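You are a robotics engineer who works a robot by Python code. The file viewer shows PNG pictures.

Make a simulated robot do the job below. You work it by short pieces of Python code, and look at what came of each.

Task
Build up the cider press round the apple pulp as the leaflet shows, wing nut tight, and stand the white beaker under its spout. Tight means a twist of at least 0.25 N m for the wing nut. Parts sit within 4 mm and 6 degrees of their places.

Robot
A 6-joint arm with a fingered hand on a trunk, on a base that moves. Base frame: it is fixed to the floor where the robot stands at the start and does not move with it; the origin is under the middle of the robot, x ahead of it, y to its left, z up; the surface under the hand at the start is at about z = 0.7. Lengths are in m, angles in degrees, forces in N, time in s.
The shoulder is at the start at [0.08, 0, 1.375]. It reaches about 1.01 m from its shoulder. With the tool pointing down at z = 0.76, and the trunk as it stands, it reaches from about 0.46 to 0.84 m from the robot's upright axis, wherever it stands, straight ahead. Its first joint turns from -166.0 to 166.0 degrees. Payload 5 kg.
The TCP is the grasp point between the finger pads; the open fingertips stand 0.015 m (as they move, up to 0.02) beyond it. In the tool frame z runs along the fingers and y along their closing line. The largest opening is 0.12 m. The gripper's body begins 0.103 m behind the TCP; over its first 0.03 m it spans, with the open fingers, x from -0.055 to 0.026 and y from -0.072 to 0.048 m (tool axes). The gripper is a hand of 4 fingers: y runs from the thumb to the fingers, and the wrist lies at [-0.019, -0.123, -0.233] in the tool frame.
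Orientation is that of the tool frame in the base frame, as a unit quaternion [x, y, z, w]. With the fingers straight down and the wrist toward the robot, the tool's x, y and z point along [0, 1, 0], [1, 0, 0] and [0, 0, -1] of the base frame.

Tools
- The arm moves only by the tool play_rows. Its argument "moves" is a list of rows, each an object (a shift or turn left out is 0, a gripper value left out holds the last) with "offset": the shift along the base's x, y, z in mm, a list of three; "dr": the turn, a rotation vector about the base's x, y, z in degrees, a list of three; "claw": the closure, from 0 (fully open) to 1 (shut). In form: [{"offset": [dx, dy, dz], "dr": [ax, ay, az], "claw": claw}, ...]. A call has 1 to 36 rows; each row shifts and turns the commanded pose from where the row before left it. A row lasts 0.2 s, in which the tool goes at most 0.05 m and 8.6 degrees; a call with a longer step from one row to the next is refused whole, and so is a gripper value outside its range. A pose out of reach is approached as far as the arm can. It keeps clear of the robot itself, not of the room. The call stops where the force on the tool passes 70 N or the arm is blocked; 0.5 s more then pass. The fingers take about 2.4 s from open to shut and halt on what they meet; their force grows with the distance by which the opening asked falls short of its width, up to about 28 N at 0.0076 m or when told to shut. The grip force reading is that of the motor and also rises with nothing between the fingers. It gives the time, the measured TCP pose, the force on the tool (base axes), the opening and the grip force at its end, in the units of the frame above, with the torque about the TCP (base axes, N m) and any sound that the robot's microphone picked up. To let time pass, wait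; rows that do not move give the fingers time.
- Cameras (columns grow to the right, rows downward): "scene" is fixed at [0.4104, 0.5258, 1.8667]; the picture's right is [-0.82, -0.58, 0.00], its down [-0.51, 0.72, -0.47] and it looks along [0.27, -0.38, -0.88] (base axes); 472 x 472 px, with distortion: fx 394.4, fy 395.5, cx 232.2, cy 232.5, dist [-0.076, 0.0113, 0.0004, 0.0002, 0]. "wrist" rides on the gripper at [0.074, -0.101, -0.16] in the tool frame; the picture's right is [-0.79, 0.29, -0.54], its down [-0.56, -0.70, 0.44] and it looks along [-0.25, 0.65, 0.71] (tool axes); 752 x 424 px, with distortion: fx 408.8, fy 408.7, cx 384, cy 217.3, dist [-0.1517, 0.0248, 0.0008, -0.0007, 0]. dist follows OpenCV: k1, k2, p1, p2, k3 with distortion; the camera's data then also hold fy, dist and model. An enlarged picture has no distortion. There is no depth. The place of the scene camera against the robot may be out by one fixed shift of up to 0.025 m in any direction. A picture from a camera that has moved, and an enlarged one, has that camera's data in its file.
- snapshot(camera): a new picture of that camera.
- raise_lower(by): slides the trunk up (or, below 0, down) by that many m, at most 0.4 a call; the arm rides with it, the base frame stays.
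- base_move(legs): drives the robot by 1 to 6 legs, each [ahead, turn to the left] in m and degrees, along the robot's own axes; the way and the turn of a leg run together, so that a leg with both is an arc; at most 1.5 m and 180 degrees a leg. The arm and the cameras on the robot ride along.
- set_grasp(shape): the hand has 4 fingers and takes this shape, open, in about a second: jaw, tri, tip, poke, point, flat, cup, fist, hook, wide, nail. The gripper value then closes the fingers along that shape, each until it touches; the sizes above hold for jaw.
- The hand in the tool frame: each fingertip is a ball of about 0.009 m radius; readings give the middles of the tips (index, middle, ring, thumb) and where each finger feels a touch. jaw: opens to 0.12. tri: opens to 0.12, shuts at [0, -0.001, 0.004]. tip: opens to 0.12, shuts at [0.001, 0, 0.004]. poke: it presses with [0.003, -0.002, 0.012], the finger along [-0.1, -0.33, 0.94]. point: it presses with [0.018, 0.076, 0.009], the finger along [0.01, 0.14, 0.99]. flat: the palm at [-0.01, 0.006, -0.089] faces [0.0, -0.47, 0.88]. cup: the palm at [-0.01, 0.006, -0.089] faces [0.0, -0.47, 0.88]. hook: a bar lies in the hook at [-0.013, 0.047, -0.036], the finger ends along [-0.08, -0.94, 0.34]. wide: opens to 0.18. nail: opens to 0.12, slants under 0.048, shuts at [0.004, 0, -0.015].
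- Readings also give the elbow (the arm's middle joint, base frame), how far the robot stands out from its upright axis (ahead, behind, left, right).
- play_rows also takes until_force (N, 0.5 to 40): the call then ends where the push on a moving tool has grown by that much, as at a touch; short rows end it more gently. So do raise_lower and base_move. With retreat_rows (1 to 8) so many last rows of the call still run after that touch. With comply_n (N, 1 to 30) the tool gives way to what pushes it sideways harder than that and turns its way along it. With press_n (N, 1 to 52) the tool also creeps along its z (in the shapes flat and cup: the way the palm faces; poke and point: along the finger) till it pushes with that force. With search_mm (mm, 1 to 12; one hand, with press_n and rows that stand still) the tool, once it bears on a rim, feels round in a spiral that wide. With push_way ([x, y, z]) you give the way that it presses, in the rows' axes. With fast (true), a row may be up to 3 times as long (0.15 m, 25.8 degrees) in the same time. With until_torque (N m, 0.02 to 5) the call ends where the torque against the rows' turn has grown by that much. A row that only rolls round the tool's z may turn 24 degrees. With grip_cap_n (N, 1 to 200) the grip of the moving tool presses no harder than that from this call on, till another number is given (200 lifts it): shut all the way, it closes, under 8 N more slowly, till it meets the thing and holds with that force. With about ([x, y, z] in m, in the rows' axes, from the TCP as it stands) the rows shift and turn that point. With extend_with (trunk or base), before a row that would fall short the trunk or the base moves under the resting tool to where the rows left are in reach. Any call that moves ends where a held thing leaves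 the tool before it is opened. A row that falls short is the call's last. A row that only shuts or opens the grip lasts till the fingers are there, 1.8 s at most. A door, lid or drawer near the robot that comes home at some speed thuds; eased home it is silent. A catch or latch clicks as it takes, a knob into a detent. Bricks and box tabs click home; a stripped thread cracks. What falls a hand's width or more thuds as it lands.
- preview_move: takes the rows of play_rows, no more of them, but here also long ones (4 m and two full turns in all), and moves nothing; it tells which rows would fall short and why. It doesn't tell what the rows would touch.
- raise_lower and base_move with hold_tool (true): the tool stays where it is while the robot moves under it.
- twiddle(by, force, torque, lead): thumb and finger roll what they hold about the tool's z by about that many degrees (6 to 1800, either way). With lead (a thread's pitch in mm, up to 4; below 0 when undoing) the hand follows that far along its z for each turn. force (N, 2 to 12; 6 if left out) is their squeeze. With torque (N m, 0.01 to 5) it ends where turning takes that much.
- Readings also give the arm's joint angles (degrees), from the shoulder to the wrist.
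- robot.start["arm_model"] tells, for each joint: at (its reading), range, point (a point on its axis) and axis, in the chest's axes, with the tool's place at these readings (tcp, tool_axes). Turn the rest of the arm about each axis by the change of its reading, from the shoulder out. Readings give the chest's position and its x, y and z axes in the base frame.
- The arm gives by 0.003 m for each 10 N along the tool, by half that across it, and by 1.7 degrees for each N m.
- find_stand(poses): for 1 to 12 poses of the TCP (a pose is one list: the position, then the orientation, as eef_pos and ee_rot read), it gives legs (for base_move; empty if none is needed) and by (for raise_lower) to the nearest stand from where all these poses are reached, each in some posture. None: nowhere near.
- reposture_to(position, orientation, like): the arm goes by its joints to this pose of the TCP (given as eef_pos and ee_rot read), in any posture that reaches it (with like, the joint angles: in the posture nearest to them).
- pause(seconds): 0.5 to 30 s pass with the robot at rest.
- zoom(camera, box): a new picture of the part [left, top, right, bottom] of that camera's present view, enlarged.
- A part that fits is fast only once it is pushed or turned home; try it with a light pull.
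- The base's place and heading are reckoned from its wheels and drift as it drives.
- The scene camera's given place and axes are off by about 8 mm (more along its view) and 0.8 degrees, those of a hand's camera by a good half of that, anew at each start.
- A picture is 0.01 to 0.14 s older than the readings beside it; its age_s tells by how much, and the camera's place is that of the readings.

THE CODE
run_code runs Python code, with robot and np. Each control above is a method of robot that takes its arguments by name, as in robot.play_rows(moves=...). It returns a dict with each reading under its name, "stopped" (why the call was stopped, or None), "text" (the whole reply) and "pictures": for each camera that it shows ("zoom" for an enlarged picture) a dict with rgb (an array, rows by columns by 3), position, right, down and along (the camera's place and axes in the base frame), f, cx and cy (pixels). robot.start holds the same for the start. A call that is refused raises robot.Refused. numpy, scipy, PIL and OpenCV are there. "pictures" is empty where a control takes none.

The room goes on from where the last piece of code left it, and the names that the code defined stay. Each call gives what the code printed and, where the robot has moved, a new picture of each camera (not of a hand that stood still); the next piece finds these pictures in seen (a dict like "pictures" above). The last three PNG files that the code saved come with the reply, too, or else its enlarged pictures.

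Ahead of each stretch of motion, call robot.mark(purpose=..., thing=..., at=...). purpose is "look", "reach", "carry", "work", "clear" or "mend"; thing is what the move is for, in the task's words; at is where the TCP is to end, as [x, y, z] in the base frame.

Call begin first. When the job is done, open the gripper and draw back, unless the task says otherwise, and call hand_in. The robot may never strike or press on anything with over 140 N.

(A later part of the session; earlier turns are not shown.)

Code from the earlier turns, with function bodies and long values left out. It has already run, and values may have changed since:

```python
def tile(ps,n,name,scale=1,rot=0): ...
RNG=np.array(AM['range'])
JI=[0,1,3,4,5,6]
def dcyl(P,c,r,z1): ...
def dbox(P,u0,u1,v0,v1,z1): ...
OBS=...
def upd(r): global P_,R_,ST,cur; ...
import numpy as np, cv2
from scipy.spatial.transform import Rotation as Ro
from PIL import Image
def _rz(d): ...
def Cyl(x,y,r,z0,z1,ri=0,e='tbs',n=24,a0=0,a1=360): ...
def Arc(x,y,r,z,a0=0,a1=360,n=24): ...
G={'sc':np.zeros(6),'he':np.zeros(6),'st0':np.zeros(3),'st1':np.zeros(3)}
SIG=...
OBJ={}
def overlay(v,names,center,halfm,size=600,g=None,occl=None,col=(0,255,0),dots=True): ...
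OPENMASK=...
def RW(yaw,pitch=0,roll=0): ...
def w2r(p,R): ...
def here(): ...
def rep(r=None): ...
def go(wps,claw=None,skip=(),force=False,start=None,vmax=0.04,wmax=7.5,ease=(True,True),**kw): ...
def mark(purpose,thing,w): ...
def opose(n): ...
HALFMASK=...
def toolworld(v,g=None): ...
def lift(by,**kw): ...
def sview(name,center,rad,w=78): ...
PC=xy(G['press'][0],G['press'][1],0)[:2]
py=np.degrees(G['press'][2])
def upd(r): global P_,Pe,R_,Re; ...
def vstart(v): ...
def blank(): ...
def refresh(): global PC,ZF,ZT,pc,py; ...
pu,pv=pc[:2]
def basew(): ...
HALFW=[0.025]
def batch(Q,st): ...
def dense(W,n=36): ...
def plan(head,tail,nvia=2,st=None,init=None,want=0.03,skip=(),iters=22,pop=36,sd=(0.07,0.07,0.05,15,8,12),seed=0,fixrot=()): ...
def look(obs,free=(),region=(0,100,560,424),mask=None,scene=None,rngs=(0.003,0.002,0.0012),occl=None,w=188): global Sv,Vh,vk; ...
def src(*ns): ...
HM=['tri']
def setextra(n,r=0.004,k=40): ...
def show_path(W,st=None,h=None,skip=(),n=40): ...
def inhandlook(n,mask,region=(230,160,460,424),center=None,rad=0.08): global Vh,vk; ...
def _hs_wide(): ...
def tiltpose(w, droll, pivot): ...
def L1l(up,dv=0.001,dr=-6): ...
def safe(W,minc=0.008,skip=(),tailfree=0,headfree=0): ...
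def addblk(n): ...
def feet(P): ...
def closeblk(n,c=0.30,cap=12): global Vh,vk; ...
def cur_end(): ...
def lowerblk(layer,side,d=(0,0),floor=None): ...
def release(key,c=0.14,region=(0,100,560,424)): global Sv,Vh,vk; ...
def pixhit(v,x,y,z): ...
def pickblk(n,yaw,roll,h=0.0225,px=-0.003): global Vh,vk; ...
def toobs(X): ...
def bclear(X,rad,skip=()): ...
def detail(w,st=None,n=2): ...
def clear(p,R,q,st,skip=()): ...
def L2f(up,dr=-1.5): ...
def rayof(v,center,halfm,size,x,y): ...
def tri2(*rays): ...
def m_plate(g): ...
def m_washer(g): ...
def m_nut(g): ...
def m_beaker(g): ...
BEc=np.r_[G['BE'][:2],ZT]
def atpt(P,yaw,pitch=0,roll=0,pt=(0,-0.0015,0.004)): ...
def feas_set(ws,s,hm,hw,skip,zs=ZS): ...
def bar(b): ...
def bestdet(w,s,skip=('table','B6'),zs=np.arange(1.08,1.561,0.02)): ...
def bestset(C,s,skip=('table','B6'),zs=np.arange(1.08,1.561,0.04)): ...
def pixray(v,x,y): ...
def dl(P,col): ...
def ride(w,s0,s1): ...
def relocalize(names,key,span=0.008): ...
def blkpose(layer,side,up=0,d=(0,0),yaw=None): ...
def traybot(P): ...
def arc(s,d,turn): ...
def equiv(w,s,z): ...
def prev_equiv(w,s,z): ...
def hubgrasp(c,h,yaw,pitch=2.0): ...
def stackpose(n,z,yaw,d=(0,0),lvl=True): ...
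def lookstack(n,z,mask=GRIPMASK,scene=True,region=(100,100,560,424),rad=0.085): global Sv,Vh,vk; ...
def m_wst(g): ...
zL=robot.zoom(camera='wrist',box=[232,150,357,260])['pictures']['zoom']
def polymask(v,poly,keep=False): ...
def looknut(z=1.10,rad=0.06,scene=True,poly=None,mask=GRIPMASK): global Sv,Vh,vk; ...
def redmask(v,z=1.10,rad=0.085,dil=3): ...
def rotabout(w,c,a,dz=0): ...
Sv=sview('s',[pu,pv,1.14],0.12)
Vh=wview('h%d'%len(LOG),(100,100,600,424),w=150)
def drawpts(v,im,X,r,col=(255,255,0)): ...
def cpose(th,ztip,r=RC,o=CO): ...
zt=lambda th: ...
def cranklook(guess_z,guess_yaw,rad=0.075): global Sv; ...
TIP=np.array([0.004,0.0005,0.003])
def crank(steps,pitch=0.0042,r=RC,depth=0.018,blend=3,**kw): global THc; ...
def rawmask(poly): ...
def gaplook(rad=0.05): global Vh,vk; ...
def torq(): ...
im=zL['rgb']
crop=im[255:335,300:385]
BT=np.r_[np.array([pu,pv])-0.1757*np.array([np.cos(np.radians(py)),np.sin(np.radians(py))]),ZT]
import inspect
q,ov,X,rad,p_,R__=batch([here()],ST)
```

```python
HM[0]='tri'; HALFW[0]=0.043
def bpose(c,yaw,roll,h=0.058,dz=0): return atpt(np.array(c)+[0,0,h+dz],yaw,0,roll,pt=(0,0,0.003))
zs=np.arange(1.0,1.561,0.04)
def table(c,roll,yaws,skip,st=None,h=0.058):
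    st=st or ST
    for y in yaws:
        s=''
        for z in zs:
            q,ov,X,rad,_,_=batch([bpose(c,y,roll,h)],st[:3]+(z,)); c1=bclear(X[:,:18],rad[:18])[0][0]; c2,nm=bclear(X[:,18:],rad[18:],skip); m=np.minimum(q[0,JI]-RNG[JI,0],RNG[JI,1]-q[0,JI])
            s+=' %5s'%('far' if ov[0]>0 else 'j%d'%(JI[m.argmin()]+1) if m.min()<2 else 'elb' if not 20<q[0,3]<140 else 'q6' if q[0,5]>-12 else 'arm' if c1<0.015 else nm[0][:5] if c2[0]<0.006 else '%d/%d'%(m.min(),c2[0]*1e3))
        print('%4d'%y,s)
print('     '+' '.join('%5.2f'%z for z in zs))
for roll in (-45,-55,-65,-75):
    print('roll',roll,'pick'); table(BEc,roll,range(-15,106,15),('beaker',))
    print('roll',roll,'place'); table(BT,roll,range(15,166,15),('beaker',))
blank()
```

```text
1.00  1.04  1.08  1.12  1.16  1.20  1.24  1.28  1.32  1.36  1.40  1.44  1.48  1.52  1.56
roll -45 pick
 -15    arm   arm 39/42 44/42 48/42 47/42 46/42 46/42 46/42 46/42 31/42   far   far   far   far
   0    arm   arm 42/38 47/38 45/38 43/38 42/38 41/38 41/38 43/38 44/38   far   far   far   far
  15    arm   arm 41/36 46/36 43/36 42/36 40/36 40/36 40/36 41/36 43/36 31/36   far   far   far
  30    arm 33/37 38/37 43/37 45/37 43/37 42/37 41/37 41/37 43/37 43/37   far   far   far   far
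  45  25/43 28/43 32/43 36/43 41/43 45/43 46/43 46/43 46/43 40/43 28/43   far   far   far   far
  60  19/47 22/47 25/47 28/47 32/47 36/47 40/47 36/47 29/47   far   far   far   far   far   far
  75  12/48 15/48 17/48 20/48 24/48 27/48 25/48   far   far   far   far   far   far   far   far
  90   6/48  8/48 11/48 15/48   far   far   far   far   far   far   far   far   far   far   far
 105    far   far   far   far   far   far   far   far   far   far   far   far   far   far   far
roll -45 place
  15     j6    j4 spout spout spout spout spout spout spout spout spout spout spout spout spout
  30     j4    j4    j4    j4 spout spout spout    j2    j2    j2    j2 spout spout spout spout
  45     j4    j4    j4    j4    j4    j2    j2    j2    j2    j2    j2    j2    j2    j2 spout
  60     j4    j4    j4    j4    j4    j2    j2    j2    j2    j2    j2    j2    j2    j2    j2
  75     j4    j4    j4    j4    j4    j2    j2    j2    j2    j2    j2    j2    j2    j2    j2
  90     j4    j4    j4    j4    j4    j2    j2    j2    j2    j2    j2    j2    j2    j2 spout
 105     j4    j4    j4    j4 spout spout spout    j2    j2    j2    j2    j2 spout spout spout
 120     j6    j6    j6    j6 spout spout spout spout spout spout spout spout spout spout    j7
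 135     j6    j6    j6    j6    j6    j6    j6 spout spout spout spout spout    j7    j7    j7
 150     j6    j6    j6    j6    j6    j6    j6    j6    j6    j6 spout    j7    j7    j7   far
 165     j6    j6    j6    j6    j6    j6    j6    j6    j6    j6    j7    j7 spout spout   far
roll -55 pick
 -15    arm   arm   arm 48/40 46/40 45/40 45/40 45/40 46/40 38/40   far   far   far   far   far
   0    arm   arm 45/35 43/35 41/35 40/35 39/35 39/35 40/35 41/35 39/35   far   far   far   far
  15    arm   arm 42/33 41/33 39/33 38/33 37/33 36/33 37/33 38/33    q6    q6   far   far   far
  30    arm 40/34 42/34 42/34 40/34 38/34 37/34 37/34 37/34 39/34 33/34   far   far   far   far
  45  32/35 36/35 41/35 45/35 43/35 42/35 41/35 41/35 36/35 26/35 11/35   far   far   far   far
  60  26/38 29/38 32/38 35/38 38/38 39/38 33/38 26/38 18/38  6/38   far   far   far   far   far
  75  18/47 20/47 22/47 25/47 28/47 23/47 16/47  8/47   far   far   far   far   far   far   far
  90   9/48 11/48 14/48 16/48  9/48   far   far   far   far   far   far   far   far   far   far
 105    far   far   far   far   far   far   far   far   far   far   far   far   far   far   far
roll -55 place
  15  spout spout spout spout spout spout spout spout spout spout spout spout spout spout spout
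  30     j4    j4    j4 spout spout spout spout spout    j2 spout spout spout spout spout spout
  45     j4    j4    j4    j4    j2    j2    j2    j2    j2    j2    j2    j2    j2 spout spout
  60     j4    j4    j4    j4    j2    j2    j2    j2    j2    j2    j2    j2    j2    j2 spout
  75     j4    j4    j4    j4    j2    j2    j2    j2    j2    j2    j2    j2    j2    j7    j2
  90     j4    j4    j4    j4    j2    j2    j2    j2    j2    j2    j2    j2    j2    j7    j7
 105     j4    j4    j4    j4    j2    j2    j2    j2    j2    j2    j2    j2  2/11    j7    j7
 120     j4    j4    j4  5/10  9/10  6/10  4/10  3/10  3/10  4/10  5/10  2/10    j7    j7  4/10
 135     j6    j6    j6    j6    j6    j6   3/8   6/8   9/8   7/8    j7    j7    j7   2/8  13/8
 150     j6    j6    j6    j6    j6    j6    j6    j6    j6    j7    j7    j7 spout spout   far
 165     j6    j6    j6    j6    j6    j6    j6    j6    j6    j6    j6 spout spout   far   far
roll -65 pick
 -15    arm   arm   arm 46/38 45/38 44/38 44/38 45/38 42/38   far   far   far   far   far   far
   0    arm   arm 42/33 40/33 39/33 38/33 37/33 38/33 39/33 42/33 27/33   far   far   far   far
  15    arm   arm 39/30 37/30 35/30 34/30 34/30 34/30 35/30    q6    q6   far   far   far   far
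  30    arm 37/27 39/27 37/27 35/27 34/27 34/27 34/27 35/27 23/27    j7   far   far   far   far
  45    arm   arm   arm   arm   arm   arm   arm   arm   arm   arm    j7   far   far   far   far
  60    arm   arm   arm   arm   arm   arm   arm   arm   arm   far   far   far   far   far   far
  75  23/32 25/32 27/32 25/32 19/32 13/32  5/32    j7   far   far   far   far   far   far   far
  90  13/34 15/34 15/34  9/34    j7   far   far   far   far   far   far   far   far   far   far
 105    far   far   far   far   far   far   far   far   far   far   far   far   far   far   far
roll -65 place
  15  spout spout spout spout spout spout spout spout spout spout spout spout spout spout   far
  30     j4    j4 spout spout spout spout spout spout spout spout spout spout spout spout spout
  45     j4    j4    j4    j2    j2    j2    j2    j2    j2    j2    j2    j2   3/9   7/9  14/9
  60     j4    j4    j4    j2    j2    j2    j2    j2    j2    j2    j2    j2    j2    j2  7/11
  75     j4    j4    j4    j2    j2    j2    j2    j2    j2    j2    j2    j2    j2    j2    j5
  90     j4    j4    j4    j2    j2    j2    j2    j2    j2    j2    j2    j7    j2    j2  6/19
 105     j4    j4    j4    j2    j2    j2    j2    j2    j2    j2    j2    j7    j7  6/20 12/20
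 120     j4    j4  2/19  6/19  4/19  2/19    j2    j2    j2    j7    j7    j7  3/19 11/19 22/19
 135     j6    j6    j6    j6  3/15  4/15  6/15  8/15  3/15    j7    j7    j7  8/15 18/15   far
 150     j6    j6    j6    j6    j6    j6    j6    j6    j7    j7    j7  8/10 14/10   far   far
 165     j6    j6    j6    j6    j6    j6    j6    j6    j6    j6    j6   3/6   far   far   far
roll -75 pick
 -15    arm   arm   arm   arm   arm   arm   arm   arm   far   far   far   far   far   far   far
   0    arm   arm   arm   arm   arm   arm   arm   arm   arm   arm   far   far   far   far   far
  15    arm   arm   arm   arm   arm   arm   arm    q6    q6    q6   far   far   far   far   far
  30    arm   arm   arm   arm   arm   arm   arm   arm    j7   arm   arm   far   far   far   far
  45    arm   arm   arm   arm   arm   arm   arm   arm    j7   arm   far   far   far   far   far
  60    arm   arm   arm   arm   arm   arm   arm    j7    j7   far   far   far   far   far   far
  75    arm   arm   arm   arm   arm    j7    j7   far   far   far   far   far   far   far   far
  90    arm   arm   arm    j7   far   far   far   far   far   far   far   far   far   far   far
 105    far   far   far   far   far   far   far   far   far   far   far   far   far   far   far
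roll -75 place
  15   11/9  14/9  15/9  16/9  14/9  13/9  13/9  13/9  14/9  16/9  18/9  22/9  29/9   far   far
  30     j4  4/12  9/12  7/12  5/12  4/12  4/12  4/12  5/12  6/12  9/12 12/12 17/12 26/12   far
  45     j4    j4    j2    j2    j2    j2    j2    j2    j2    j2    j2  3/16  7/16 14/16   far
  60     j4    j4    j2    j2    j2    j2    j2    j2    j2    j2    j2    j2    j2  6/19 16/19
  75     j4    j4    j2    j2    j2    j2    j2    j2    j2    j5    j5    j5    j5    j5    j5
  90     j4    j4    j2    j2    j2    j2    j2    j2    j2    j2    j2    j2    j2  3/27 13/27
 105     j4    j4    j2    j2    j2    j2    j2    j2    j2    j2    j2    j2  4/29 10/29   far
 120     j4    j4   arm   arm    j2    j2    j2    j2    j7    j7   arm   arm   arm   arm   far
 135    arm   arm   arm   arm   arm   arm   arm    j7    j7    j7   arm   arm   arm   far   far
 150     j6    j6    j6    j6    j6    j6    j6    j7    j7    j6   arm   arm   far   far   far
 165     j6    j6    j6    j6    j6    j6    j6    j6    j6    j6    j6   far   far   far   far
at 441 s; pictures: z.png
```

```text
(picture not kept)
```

```python
print(RNG, robot.start['arm_model'])
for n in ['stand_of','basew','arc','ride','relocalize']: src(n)
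print(basew())
def score(ws,st,hw=0.043,skip=('beaker',)):
    HALFW[0]=hw; q,ov,X,rad,_,_=batch(ws,st); c1=bclear(X[:,:18],rad[:18])[0]; c2,nm=bclear(X[:,18:],rad[18:],skip); m=np.minimum(q[:,JI]-RNG[JI,0],RNG[JI,1]-q[:,JI]).min(1)
    m=np.minimum.reduce([m,q[:,3]-20,142-q[:,3],-q[:,5]-10]); m[ov>0]=-99
    return m.min(),c1.min(),c2.min()
def back(w,d,up=0): 
    z=RW(*w[3:])[:,2].copy(); z[2]=0; z/=np.linalg.norm(z); o=w.copy(); o[:3]+=-z*d+[0,0,up]; return o
res=[]
for roll in (-55,-60,-65):
  for y in range(100,146,5):
    w=bpose(BT,y,roll); ws=[w,back(w,0.03,0.01),back(w,0.06,0.03)]
    for z in np.arange(1.08,1.561,0.02):
        m,c1,c2=score(ws,ST[:3]+(z,))
        if m>0 and c1>0.015 and c2>0.006: res.append((round(m,1),roll,y,round(z,2),round(c1*1e3),round(c2*1e3)))
print(sorted(res)[::-1][:40])
blank()
```

```text
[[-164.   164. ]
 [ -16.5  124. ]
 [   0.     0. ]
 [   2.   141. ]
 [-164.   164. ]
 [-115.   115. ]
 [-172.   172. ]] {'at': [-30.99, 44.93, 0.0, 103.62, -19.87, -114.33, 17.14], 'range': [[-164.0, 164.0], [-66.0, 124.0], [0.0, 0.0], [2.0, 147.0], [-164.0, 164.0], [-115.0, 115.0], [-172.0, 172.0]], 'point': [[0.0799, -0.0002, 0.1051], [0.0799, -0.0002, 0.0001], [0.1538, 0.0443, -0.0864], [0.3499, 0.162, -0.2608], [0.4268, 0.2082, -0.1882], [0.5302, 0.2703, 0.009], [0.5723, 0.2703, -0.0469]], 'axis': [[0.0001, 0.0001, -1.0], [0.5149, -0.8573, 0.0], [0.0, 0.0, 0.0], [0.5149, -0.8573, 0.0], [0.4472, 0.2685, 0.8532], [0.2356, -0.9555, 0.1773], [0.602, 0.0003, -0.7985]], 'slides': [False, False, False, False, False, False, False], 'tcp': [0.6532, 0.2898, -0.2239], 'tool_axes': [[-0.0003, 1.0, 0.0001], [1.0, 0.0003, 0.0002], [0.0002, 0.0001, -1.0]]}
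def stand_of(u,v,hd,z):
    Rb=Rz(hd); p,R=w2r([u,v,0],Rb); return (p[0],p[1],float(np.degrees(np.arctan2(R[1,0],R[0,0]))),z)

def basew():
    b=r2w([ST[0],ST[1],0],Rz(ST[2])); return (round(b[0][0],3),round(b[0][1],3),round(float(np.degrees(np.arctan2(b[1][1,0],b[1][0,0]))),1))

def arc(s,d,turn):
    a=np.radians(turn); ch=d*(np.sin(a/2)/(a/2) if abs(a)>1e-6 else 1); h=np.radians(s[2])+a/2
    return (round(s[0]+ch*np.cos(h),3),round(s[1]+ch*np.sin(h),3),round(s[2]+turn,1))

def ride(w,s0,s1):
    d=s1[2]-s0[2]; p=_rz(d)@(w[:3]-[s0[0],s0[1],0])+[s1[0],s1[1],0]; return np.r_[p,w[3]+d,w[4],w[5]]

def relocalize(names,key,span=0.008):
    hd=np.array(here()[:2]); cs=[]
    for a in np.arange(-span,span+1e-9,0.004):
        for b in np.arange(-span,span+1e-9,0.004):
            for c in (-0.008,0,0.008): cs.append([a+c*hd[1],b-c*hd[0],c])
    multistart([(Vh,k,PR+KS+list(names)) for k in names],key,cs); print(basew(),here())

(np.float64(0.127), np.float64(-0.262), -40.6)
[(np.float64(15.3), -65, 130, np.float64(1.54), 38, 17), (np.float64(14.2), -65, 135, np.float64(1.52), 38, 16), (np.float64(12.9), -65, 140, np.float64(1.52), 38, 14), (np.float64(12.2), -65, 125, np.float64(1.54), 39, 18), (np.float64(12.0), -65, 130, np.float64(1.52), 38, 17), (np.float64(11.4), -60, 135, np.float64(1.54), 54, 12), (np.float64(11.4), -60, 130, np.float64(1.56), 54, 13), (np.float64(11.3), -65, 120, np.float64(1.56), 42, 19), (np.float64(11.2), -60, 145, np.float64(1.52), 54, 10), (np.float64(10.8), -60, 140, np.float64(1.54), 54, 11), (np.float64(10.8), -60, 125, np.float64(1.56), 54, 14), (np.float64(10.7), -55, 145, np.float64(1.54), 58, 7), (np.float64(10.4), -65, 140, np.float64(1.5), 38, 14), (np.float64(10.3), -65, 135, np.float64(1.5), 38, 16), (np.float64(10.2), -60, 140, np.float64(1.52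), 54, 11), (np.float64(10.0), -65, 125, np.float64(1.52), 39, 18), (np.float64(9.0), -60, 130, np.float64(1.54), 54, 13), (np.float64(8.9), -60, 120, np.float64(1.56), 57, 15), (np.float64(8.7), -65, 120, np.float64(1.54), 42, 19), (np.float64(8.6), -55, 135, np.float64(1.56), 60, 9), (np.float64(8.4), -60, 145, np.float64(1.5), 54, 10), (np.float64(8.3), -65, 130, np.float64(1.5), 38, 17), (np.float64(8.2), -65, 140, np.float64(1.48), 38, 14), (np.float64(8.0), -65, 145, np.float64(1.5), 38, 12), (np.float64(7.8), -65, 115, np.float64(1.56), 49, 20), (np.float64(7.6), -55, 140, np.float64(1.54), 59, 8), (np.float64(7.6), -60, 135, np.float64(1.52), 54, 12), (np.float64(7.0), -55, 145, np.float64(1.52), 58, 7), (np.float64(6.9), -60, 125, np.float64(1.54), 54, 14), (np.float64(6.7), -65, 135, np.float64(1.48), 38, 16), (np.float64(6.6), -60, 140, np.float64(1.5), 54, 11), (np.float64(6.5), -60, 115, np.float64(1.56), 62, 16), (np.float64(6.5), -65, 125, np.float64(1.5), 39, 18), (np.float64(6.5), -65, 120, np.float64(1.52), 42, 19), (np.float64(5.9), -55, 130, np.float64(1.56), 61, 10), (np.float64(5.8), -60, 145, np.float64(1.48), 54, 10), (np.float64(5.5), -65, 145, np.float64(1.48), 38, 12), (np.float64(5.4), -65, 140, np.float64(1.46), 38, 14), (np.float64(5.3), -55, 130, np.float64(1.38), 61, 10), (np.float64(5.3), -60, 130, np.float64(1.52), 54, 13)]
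at 441 s; pictures: z.png
```

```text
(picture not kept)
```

```python
res=[]
for roll in (-58,-62,-65):
  for y in range(-10,61,5):
    w=bpose(BEc,y,roll); ws=[w,back(w,0.025,0.015),back(w,0.0,0.0)]
    for z in np.arange(1.28,1.441,0.02):
        m,c1,c2=score(ws,ST[:3]+(z,),0.068)
        if m>3 and c1>0.015 and c2>0.006: res.append((round(float(z),2),round(float(m),1),roll,y,round(c1*1e3),round(c2*1e3)))
for z in (1.4,1.38,1.36,1.34,1.32,1.3): print([r for r in sorted(res)[::-1] if r[0]==z][:14])
for y,z in ((0,1.36),(15,1.34),(30,1.34),(40,1.32)):
    q=batch([bpose(BEc,y,-62)],ST[:3]+(z,))[0][0]; print(y,z,np.round(q))
for y,z in ((120,1.54),(125,1.54),(130,1.54),(130,1.52),(130,1.50),(125,1.16)):
    q=batch([bpose(BT,y,-62)],ST[:3]+(z,))[0][0]; print(y,z,np.round(q))
blank()
```

```text
[(1.4, 17.2, -58, 35, 37, 28), (1.4, 13.0, -58, -5, 60, 23), (1.4, 11.2, -58, 40, 29, 31), (1.4, 11.2, -58, 30, 48, 25), (1.4, 11.1, -62, 0, 48, 21), (1.4, 9.5, -65, 0, 38, 20), (1.4, 9.2, -58, 0, 60, 22), (1.4, 7.9, -62, 30, 41, 23), (1.4, 6.9, -65, 5, 38, 20), (1.4, 5.2, -58, 45, 26, 31), (1.4, 5.2, -58, 25, 60, 23), (1.4, 4.6, -62, 5, 48, 21), (1.4, 3.9, -62, 35, 29, 27), (1.4, 3.5, -58, 5, 60, 22)]
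[(1.38, 20.3, -58, 40, 29, 31), (1.38, 19.0, -58, 35, 37, 28), (1.38, 17.4, -62, -5, 48, 22), (1.38, 16.3, -58, -5, 60, 23), (1.38, 16.1, -58, -10, 60, 24), (1.38, 15.6, -62, 35, 29, 27), (1.38, 14.2, -58, 45, 26, 31), (1.38, 13.9, -65, -5, 38, 21), (1.38, 13.3, -58, 30, 48, 25), (1.38, 12.6, -65, 0, 38, 20), (1.38, 11.4, -62, 0, 48, 21), (1.38, 11.1, -58, 0, 60, 22), (1.38, 10.2, -62, 40, 19, 27), (1.38, 10.2, -62, 30, 41, 23)]
[(1.36, 26.6, -58, 40, 29, 31), (1.36, 23.2, -58, -10, 60, 24), (1.36, 21.1, -58, 45, 26, 31), (1.36, 21.1, -58, 35, 37, 28), (1.36, 20.1, -62, -10, 48, 23), (1.36, 19.2, -65, -5, 38, 21), (1.36, 18.5, -62, -5, 48, 22), (1.36, 18.4, -62, 40, 19, 27), (1.36, 18.3, -58, -5, 60, 23), (1.36, 18.1, -62, 35, 29, 27), (1.36, 16.1, -65, -10, 38, 22), (1.36, 15.9, -65, 35, 23, 25), (1.36, 15.8, -58, 30, 48, 25), (1.36, 15.3, -58, 50, 26, 32)]
[(1.34, 28.7, -58, 40, 29, 31), (1.34, 26.9, -58, 45, 26, 31), (1.34, 25.3, -58, -10, 60, 24), (1.34, 25.3, -62, 40, 19, 27), (1.34, 25.3, -62, -10, 48, 23), (1.34, 24.3, -65, -10, 38, 22), (1.34, 23.4, -58, 35, 37, 28), (1.34, 21.0, -58, 50, 26, 32), (1.34, 20.6, -58, -5, 60, 23), (1.34, 20.2, -65, -5, 38, 21), (1.34, 20.1, -62, -5, 48, 22), (1.34, 20.0, -62, 35, 29, 27), (1.34, 18.4, -58, 30, 48, 25), (1.34, 17.7, -65, 35, 23, 25)]
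[(1.32, 31.8, -58, 45, 26, 31), (1.32, 30.8, -58, 40, 29, 31), (1.32, 27.6, -62, 40, 19, 27), (1.32, 27.4, -58, -10, 60, 24), (1.32, 27.1, -65, -10, 38, 22), (1.32, 27.0, -62, -10, 48, 23), (1.32, 25.9, -58, 50, 26, 32), (1.32, 25.8, -58, 35, 37, 28), (1.32, 23.1, -58, -5, 60, 23), (1.32, 22.1, -62, 35, 29, 27), (1.32, 22.0, -62, -5, 48, 22), (1.32, 21.6, -65, -5, 38, 21), (1.32, 21.1, -58, 30, 48, 25), (1.32, 20.2, -58, 55, 26, 33)]
[(1.3, 36.1, -58, 45, 26, 31), (1.3, 33.0, -58, 40, 29, 31), (1.3, 30.1, -58, 50, 26, 32), (1.3, 29.7, -58, -10, 60, 24), (1.3, 29.6, -62, 40, 19, 27), (1.3, 28.9, -62, -10, 48, 23), (1.3, 28.6, -65, -10, 38, 22), (1.3, 28.2, -58, 35, 37, 28), (1.3, 25.6, -58, -5, 60, 23), (1.3, 24.6, -58, 55, 26, 33), (1.3, 24.3, -62, 35, 29, 27), (1.3, 24.2, -62, -5, 48, 22), (1.3, 23.9, -58, 30, 48, 25), (1.3, 23.4, -65, -5, 38, 21)]
0 1.36 [-14.  25.   0.  50. -67. -23.   2.]
15 1.34 [ -8.  20.   0.  62.  -5. -14. -67.]
30 1.34 [  -1.   20.    0.   62.   52.  -24. -130.]
40 1.32 [   4.   22.    0.   63.   60.  -38. -141.]
120 1.54 [-22.   0.   0.  50.  73. -76. 160.]
125 1.54 [-21.   4.   0.  46.  70. -79. 158.]
130 1.54 [-21.   7.   0.  41.  67. -83. 156.]
130 1.52 [-21.   4.   0.  50.  66. -85. 161.]
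130 1.5 [-21.   1.   0.  58.  66. -87. 166.]
125 1.16 [ -21.   -8.    0.  127.   73. -105. -136.]
at 441 s; pictures: z.png
```

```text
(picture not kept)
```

```python
res=[]
for roll in (-55,-58,-61,-65):
  for y in range(105,141,5):
    w=bpose(BT,y,roll); ws=[w,back(w,0.015,0.004),back(w,0.03,0.01)]
    for z in np.arange(1.08,1.40,0.02):
        m,c1,c2=score(ws,ST[:3]+(z,),0.055)
        if m>0 and c1>0.012 and c2>0.004: res.append((round(float(m),1),roll,y,round(float(z),2),round(c1*1e3),round(c2*1e3)))
print(sorted(res)[::-1][:40])
def rpose(w):
    p,R=w2r(w[:3],RW(*w[3:])); return [float(a) for a in np.r_[p,Ro.from_matrix(R).as_quat()]]
for y in (90,105,115,125):
    w=bpose(BT,y,-60); print(y,robot.find_stand(poses=[rpose(a) for a in (bpose(BEc,50,-60),w,back(w,0.05,0.01))])['text'])
blank()
```

```text
[(7.2, -55, 130, 1.36, 61, 10), (7.1, -55, 135, 1.36, 60, 9), (7.1, -55, 130, 1.3, 61, 10), (7.0, -55, 130, 1.34, 61, 10), (7.0, -55, 130, 1.32, 61, 10), (6.7, -58, 130, 1.28, 60, 12), (6.6, -58, 130, 1.34, 60, 12), (6.5, -58, 135, 1.34, 60, 11), (6.5, -58, 130, 1.32, 60, 12), (6.5, -58, 130, 1.3, 60, 12), (6.4, -55, 125, 1.22, 62, 10), (6.3, -58, 125, 1.2, 60, 13), (6.3, -61, 125, 1.18, 51, 15), (6.2, -55, 130, 1.38, 61, 10), (6.2, -61, 130, 1.28, 51, 14), (6.1, -55, 135, 1.34, 60, 9), (6.1, -61, 130, 1.26, 51, 14), (6.0, -55, 130, 1.28, 61, 10), (6.0, -61, 130, 1.32, 51, 14), (6.0, -61, 130, 1.3, 51, 14), (6.0, -65, 125, 1.16, 39, 18), (6.0, -65, 125, 1.14, 39, 18), (5.9, -65, 130, 1.24, 38, 17), (5.8, -55, 120, 1.16, 63, 11), (5.8, -58, 130, 1.36, 60, 12), (5.7, -58, 120, 1.16, 63, 13), (5.7, -65, 130, 1.26, 38, 17), (5.6, -55, 120, 1.18, 63, 11), (5.6, -61, 130, 1.34, 51, 14), (5.5, -55, 125, 1.24, 62, 10), (5.5, -65, 130, 1.3, 38, 17), (5.5, -65, 130, 1.28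, 38, 17), (5.4, -58, 130, 1.26, 60, 12), (5.4, -61, 135, 1.32, 51, 13), (5.3, -58, 125, 1.22, 60, 13), (5.3, -61, 125, 1.16, 51, 15), (5.3, -65, 125, 1.12, 39, 18), (5.2, -61, 125, 1.2, 51, 15), (5.1, -58, 135, 1.32, 60, 11), (5.1, -58, 125, 1.18, 60, 13)]
90 legs: [[0.075, 0.0]]
by: -0.3
105 legs: [[0.15, 0.0]]
by: -0.3
115 legs: [[0.0, -90.0], [0.075, 0.0], [0.0, 90.0]]
by: -0.4
125 legs: []
by: -0.4
at 441 s; pictures: scene, wrist, z.png
```

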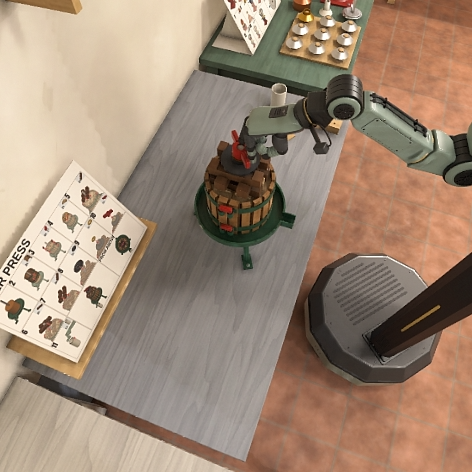

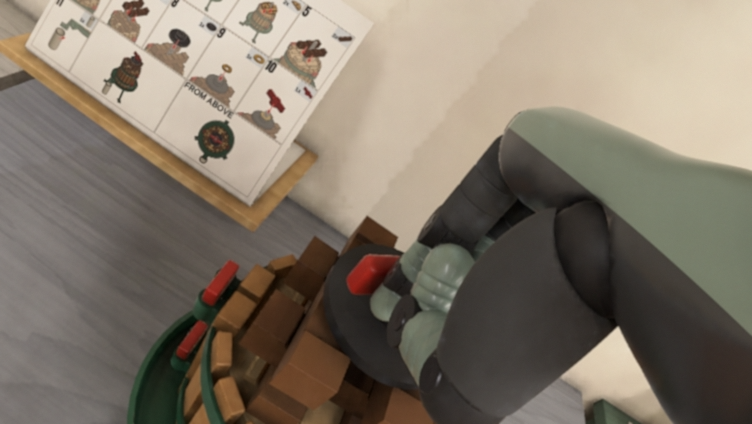

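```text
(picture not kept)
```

```python
OBS['wstand']=lambda P:dbox(P,0.665,0.76,-0.67,-0.58,0.722)
OBS['pN']=lambda P:np.maximum(dcyl(P,PC,0.055,1.105),1.07-P[:,2])
RB=-58; YP=47; ZTR=1.30
gB=bpose(BEc,YP,RB); preB=back(gB,0.03,0.02); dzt=ST[3]-ZTR
top=preB.copy(); top[2]+=dzt
HM[0]='tri'; HALFW[0]=0.068
for d in np.linspace(0,dzt,8):
    w=preB.copy(); w[2]+=d; q,ov,X,rad,_,_=batch([w],ST[:3]+(ZTR+d,)); c,nm=bclear(X,rad); print(round(d,2),np.round(c*1e3),nm,end='; ')
print(np.round(q))
print(score([preB,gB],ST[:3]+(ZTR,),0.068))
h0=here(); tp=h0[:3]+RW(*h0[3:])@TIP; th=np.degrees(np.arctan2(tp[1]-pv,tp[0]-pu))
a1=cpose(th+14,tp[2]+0.004,0.048); a2=cpose(th+35,tp[2]+0.028,0.066,(5,11,3))
HALFW[0]=0.012
W1=plan([h0,a1,a2],[top],nvia=2,init=[[0.67,-0.33,1.14,12,7,-12],[0.71,-0.56,1.08,32,2,-40]],want=0.04,skip=('pN',))
print(np.round(W1,3)); show_path(W1)
Q=dense([h0]+W1,30); q=batch(Q,ST)[0]; print(np.round(q[::2]))
blank()
```

```text
0.0 [32.] ['beaker']; 0.04 [39.] ['beaker']; 0.07 [62.] ['beaker']; 0.11 [93.] ['beaker']; 0.15 [127.] ['beaker']; 0.18 [162.] ['beaker']; 0.22 [197.] ['beaker']; 0.26 [233.] ['beaker']; [[   7.   20.    0.   75.   54.  -54. -132.]]
(np.float64(33.67269139977253), np.float64(0.02552489595627607), np.float64(0.031075812389760128))
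cost 23.9 over 0.000 margin 12.7 q6max -54 clear mm [ 11  32  43  52  57  73  95 109 125 144 157 174 192 210 232 245 235 230] spindle
[[  0.703  -0.363   1.085  18.493   9.283 -15.539]
 [  0.741  -0.545   1.054  35.933   4.089 -38.567]]
[[  0.691  -0.189   1.1     5.     12.      5.   ]
 [  0.671  -0.208   1.124   5.     11.      3.   ]
 [  0.703  -0.363   1.085  18.493   9.283 -15.539]
 [  0.741  -0.545   1.054  35.933   4.089 -38.567]
 [  0.759  -0.73    1.037  47.      0.    -58.   ]]
clear [-19  -2   8   7  19  36  51  71  92 108 126 147 170 187 202 220 240 242 234 230] pN min -19 margin 12.7 elb [ 75. 128.] q6 [-80. -54.] over 0.0
[[ -54.    1.    0.  120.   -2.  -72.    9.]
 [ -52.   -0.    0.  128.   -2.  -79.    7.]
 [ -49.   -0.    0.  128.   -1.  -80.    2.]
 [ -44.   -0.    0.  127.    1.  -79.   -7.]
 [ -38.    0.    0.  124.    5.  -76.  -18.]
 [ -33.    1.    0.  121.    8.  -74.  -28.]
 [ -28.    1.    0.  118.   11.  -71.  -38.]
 [ -24.    3.    0.  115.   14.  -69.  -48.]
 [ -19.    4.    0.  111.   17.  -67.  -59.]
 [ -15.    6.    0.  107.   21.  -64.  -70.]
 [ -11.    7.    0.  103.   26.  -61.  -80.]
 [  -7.    9.    0.   98.   31.  -59.  -91.]
 [  -3.   11.    0.   93.   37.  -57. -103.]
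 [   1.   14.    0.   87.   43.  -55. -114.]
 [   5.   18.    0.   79.   50.  -54. -126.]]
at 441 s; pictures: z.png
```

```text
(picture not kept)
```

```python
a2=cpose(th+35,tp[2]+0.034,0.068,(5,11,3))
W1=[a1,a2,np.array([0.69,-0.36,1.115,17,8,-14]),np.array([0.735,-0.55,1.075,34,4,-38]),top]
safe(W1,0.005,skip=('pN',),headfree=4); show_path(W1)
mark('reach','white beaker',gB)
go(W1,vmax=0.042,force=True)
upd(robot.set_grasp(shape='tri')); rep()
cranklook(G['pN'][0],np.degrees(G['pN'][1]))
```

```text
clear [ 11  29  46  52  67  79  98 121 136 150 166 177 189 204 216 231 248 252 241 232] spindle min 11 margin 11.7 elb [ 75. 129.] q6 [-83. -54.] over 0.0
clear [-19  -2  14  15  26  48  69  87 106 127 141 158 178 200 216 231 248 252 241 232] pN min -19 margin 11.7 elb [ 75. 129.] q6 [-83. -54.] over 0.0
rows 17 joint margin 11.7 min elbow 75 max dq 12 clear (0.007, 'pN', 0)  [] qend [   7.   20.    0.   75.   54.  -54. -132.]
t 444.5 stop None W [ 0.7588 -0.7242  1.0359] [ 46.9   0.1 -57.9] F [-0.6  0.4  0.1] T [-0.02 -0.01  0.01] w 0.0 gf 0.1 trunk 1.558 q [6.3, 19.2, 0.0, 75.6, 53.6, -53.4, -131.6]
   > joints allow a turn about the tool's z of: [60.0, -90.0]
   err [ 0.2  5.3 -1.3] [-0.06  0.08  0.12]
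t 445.4 stop None W [ 0.7588 -0.7243  1.036 ] [ 47.   -0.  -57.9] F [ 0.2 -0.3 -0.4] T [-0.02 -0.   -0.01] w 0.1096 gf 0.0 trunk 1.558 q [6.3, 19.2, 0.0, 75.7, 53.5, -53.4, -131.5]
nut z 1.0761 yaw 130.3 106 132
tip r,th,z [ 485.2  -82.5 1023.9]
at 446 s; pictures: scene, wrist, a.png
```

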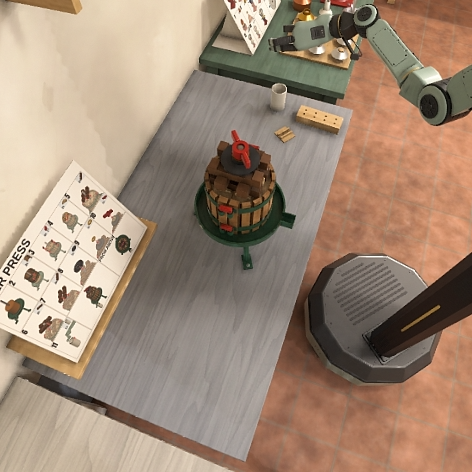

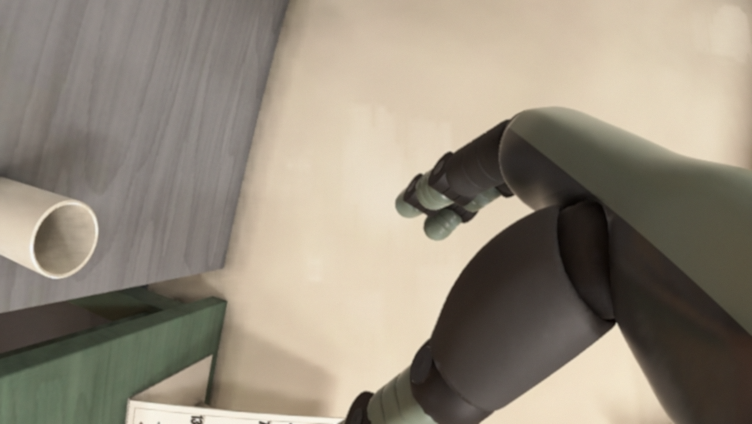

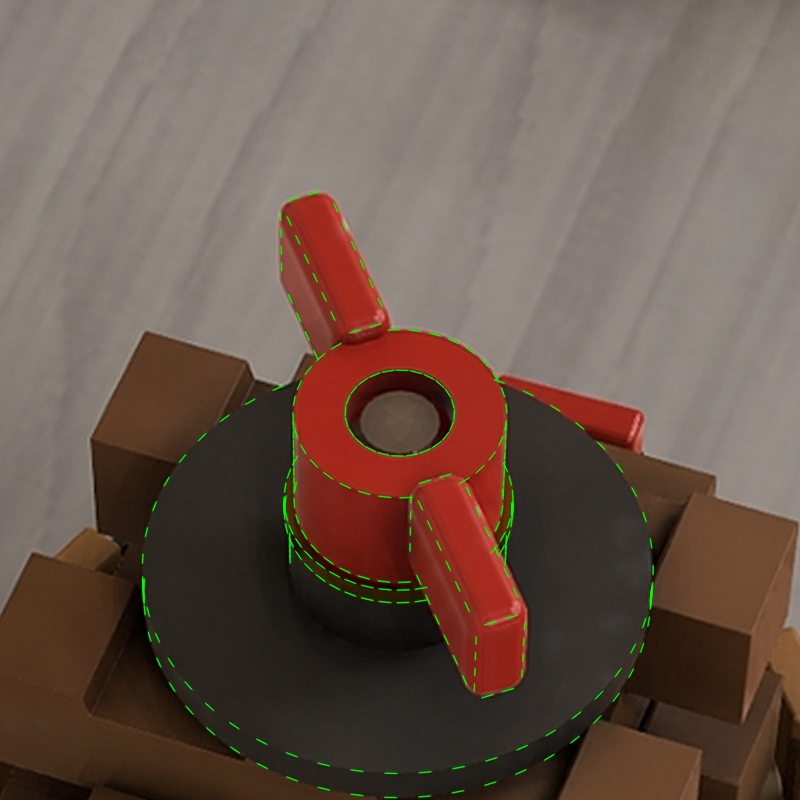

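```python
print(OBJ['BE']['keys'],G['BE'],SIG['BE'],opose('BE')[1])
look(['BE'],free=['BE'],region=(0,130,190,330),mask=OPENMASK,scene=(np.array(BEc)+[0,0,0.05],0.07),rngs=(0.006,0.004,0.002,0.0012),w=150)
print(opose('BE')[1])
tile([overlay(v,['BE'],np.array(BEc)+[0,0,0.05],0.08,700) for v in (Vh,Sv)],2,'a.png')
```

```text
['BE', 'bed', 'tab'] [ 0.7823 -0.7517 -0.    ] [0.003  0.003  0.0001] [ 0.7823 -0.7517  0.7004]
h173/BE:88/92,0.08 s/BE:96/97,0.18
   v_h173 [ 0.0016  0.0017  0.0006  0.0016 -0.0013  0.0014] +- [0.7 0.6 0.8 1.8 1.7 1.9]
   BE [ 0.7819 -0.7519  0.    ] +- [0.1 0.2 0.1]
[ 0.7819 -0.7519  0.7004]
at 446 s; pictures: a.png
```

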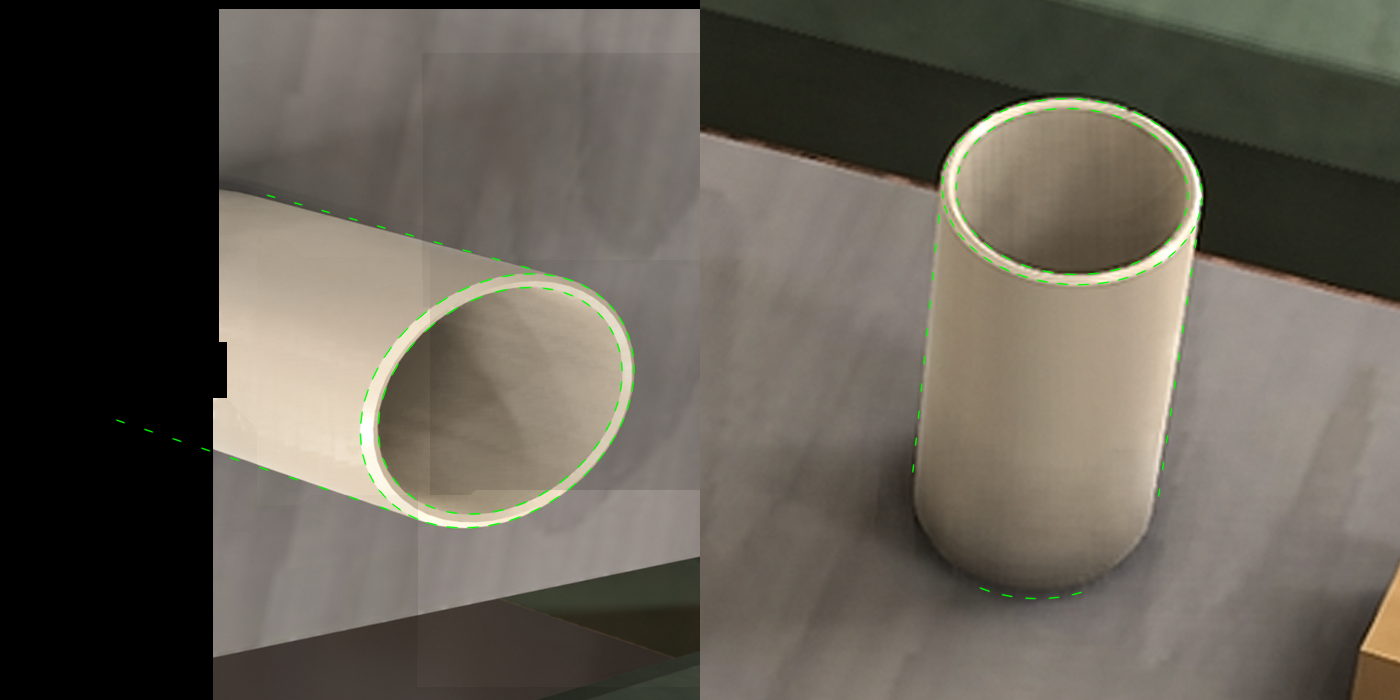

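```python
lift(ZTR-ST[3])
print(cur['fingertips'])
def m_beaker2(g):
    R,h,ri=g['bed']; return [Cyl(0,0,R,0,h,n=40,e='t'),Arc(0,0,ri,h,n=32)]
look(['BE'],region=(150,120,520,424),mask=OPENMASK,rngs=(0.005,0.003,0.002,0.0012),w=150)
print(vstart(Vh))
Image.fromarray(overlay(Vh,['BE'],np.array(BEc)+[0,0,0.05],0.09,800)).save('a.png')
```

```text
t 449.4 stop None W [ 0.7587 -0.7239  0.7794] [ 47.    0.  -57.9] F [-0.4  0.2 -0.2] T [-0.    0.03  0.01] w 0.1197 gf 0.1 trunk 1.300 q [6.3, 19.2, 0.0, 75.9, 53.4, -53.5, -131.3]
[[0.0105, 0.0688, 0.0045], [-0.0116, 0.0687, 0.0047], [-0.0332, -0.008, -0.0645], [-0.0007, -0.0694, 0.0023]]
h174/BE:22/24,0.37
   v_h174 [-0.0005  0.0015 -0.0009  0.0003  0.0007  0.0008] +- [0.9 0.6 0.7 2.  1.9 1.9]
[  0.7583  -0.7223   0.7783  47.013    0.0123 -57.8103]
at 449 s; pictures: scene, wrist, a.png
```

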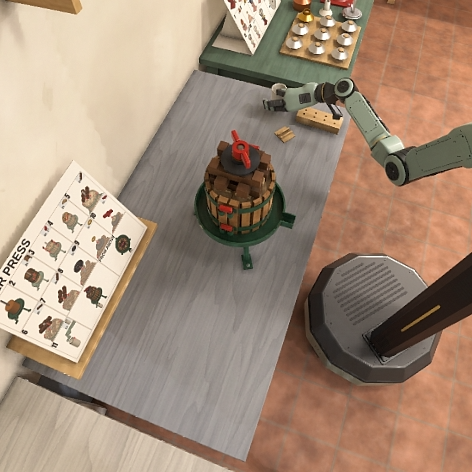

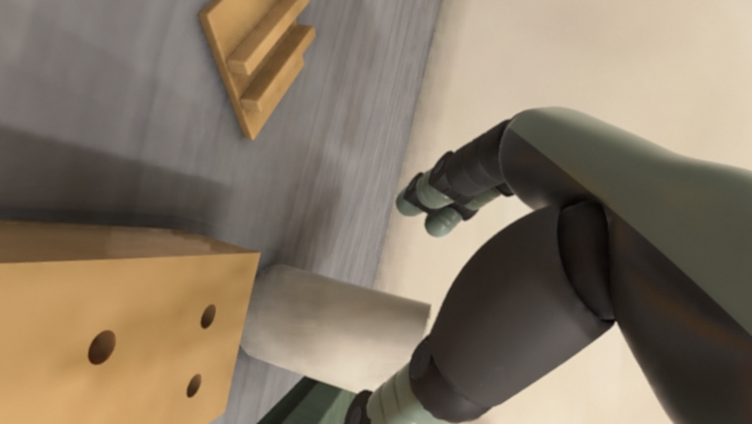

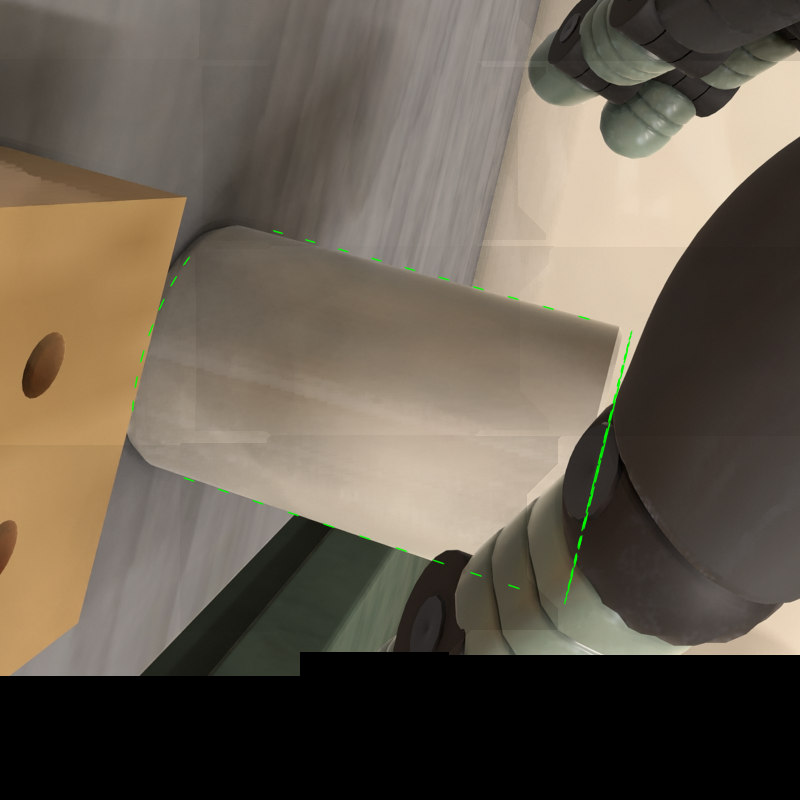

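```python
BEc=opose('BE')[1].copy()
ring=np.array([[-0.035,0.033,-0.040],[-0.035,0.018,-0.042],[-0.035,0.005,-0.045],[-0.033,-0.008,-0.0645]])
for h in (0.058,0.064,0.068):
    w=bpose(BEc,YP,RB,h); X=w[:3]+ring@RW(*w[3:]).T-BEc; r=np.hypot(X[:,0],X[:,1]); d=np.hypot(np.maximum(r-0.029,0),np.maximum(X[:,2]-0.0965,0))-0.012
    w2=bpose(BT,130,RB,h); X2=w2[:3]+ring@RW(*w2[3:]).T; L=(X2-[pu,pv,ZT])@_rz(py); dd=np.stack([-0.1717-L[:,0],np.abs(L[:,1])-0.0176,np.maximum(0.1208-L[:,2],L[:,2]-0.1394)],1); 
    print(h,np.round(d*1e3),np.round((np.linalg.norm(np.maximum(dd,0),axis=1)-0.012)*1e3),score([w,],ST,0.05),score([w2,back(w2,0.03,0.01)],ST,0.05))
p,R=toolworld(Vh); Sv=sview('s',p,0.1); im=overlay(Sv,['BE'],p+[0,0,0.02],0.1,900); drawpts(Sv,im,p+ring@R.T,0.012); drawpts(Sv,im,p+np.array(cur['fingertips'])@R.T,0.009,(0,255,255)); Image.fromarray(im).save('a.png')
```

```text
0.058 [ 4.  3.  5. 16.] [28. 20. 13. 21.] (np.float64(33.37124137479077), np.float64(0.02552489595627607), np.float64(0.0323774197384957)) (np.float64(6.533536051703493), np.float64(0.06002489595627616), np.float64(0.01188302199693093))
0.064 [10.  9. 11. 21.] [27. 19. 12. 21.] (np.float64(34.57276801069685), np.float64(0.031524895956276076), np.float64(0.0381084580548459)) (np.float64(6.584501950672568), np.float64(0.06534958655124903), np.float64(0.01188302199693093))
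0.068 [13. 13. 15. 25.] [27. 19. 12. 21.] (np.float64(35.352846892336515), np.float64(0.03552489595627608), np.float64(0.041958888461510156)) (np.float64(6.626877651307574), np.float64(0.0658593786693919), np.float64(0.01188302199693093))
at 449 s; pictures: a.png
```

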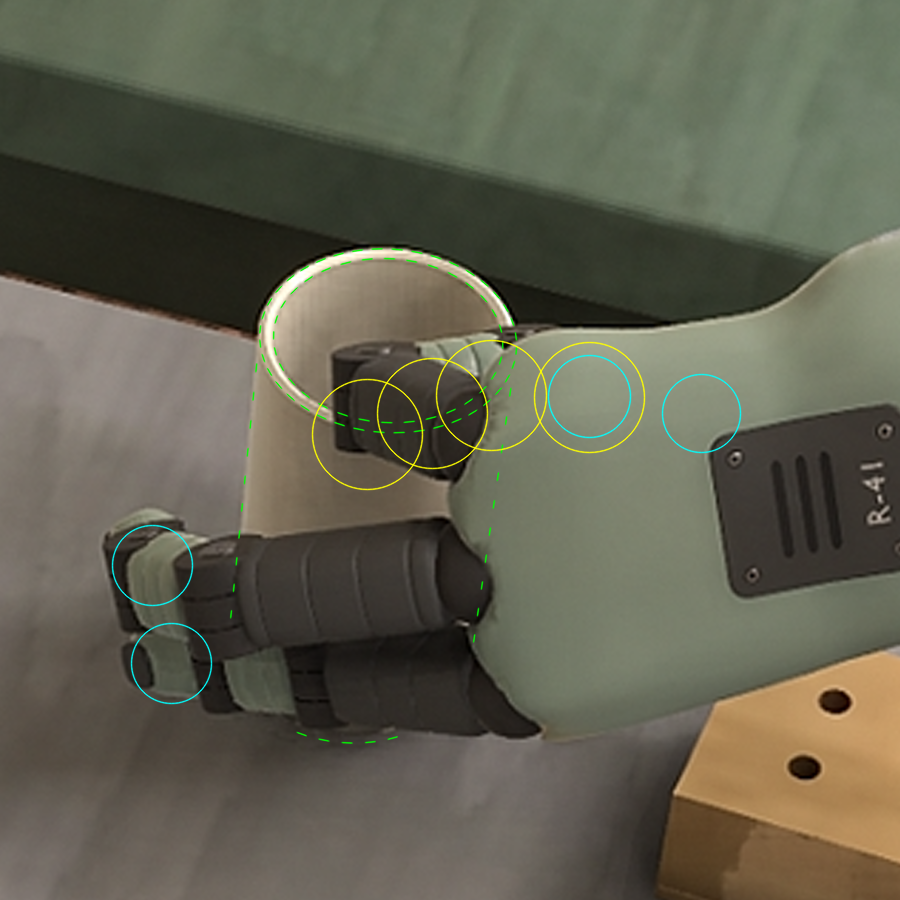

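```python
HB=0.066; gB=bpose(BEc,YP,RB,HB); s0=vstart(Vh)
mid=back(gB,0.012,0.004)
mark('reach','white beaker',gB)
go([mid,gB],claw=lambda s:0.3*s,start=s0,vmax=0.014,skip=('beaker',))
print(cur['fingertips'])
look(['BE'],region=(200,120,520,424),mask=HALFMASK,rngs=(0.004,0.003,0.002,0.0012),w=150)
p,R=toolworld(Vh); print('beaker axis pt in tool',np.round(R.T@(BEc+[0,0,HB]-p),4)); print(np.round((p+np.array(cur['fingertips'])@R.T-BEc)@_rz(YP-90),4))
Sv=sview('s',p,0.09); im=overlay(Sv,['BE'],p,0.09,800); drawpts(Sv,im,p+np.array(cur['fingertips'])@R.T,0.009,(0,255,255))
tile([overlay(Vh,['BE'],np.array(BEc)+[0,0,0.05],0.09,800),im],2,'a.png')
```

```text
rows 5 joint margin 35.0 min elbow 65 max dq 3 clear (0.034, 'holder', 4)  [] qend [   7.   25.    0.   65.   57.  -51. -137.]
t 450.9 stop None W [ 0.7811 -0.7519  0.7691] [ 47.    0.  -57.8] F [ 0.4  0.3 -0.3] T [ 0.03 -0.01  0.02] w 0.088 gf 0.0 trunk 1.300 q [6.6, 25.2, 0.0, 64.8, 56.8, -51.0, -136.8]
   > joints allow a turn about the tool's z of: [60.0, -90.0]
   err [ 1.1 -1.8  1.1] [0.02 0.   0.17]
[[0.0112, 0.0524, 0.0046], [-0.0115, 0.0516, 0.0053], [-0.0332, -0.008, -0.0645], [-0.0002, -0.0525, 0.0046]]
h175/BE:19/19,0.46
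   v_h175 [-0.0005  0.0009 -0.0006  0.0002  0.0004  0.0004] +- [1.  0.6 0.7 2.  1.9 1.9]
beaker axis pt in tool [0.0009 0.0002 0.0024]
[[-0.0037  0.0522  0.0561]
 [ 0.009   0.0514  0.0749]
 [-0.0385 -0.0082  0.1305]
 [ 0.0025 -0.0527  0.0657]]
at 451 s; pictures: scene, wrist, a.png
```

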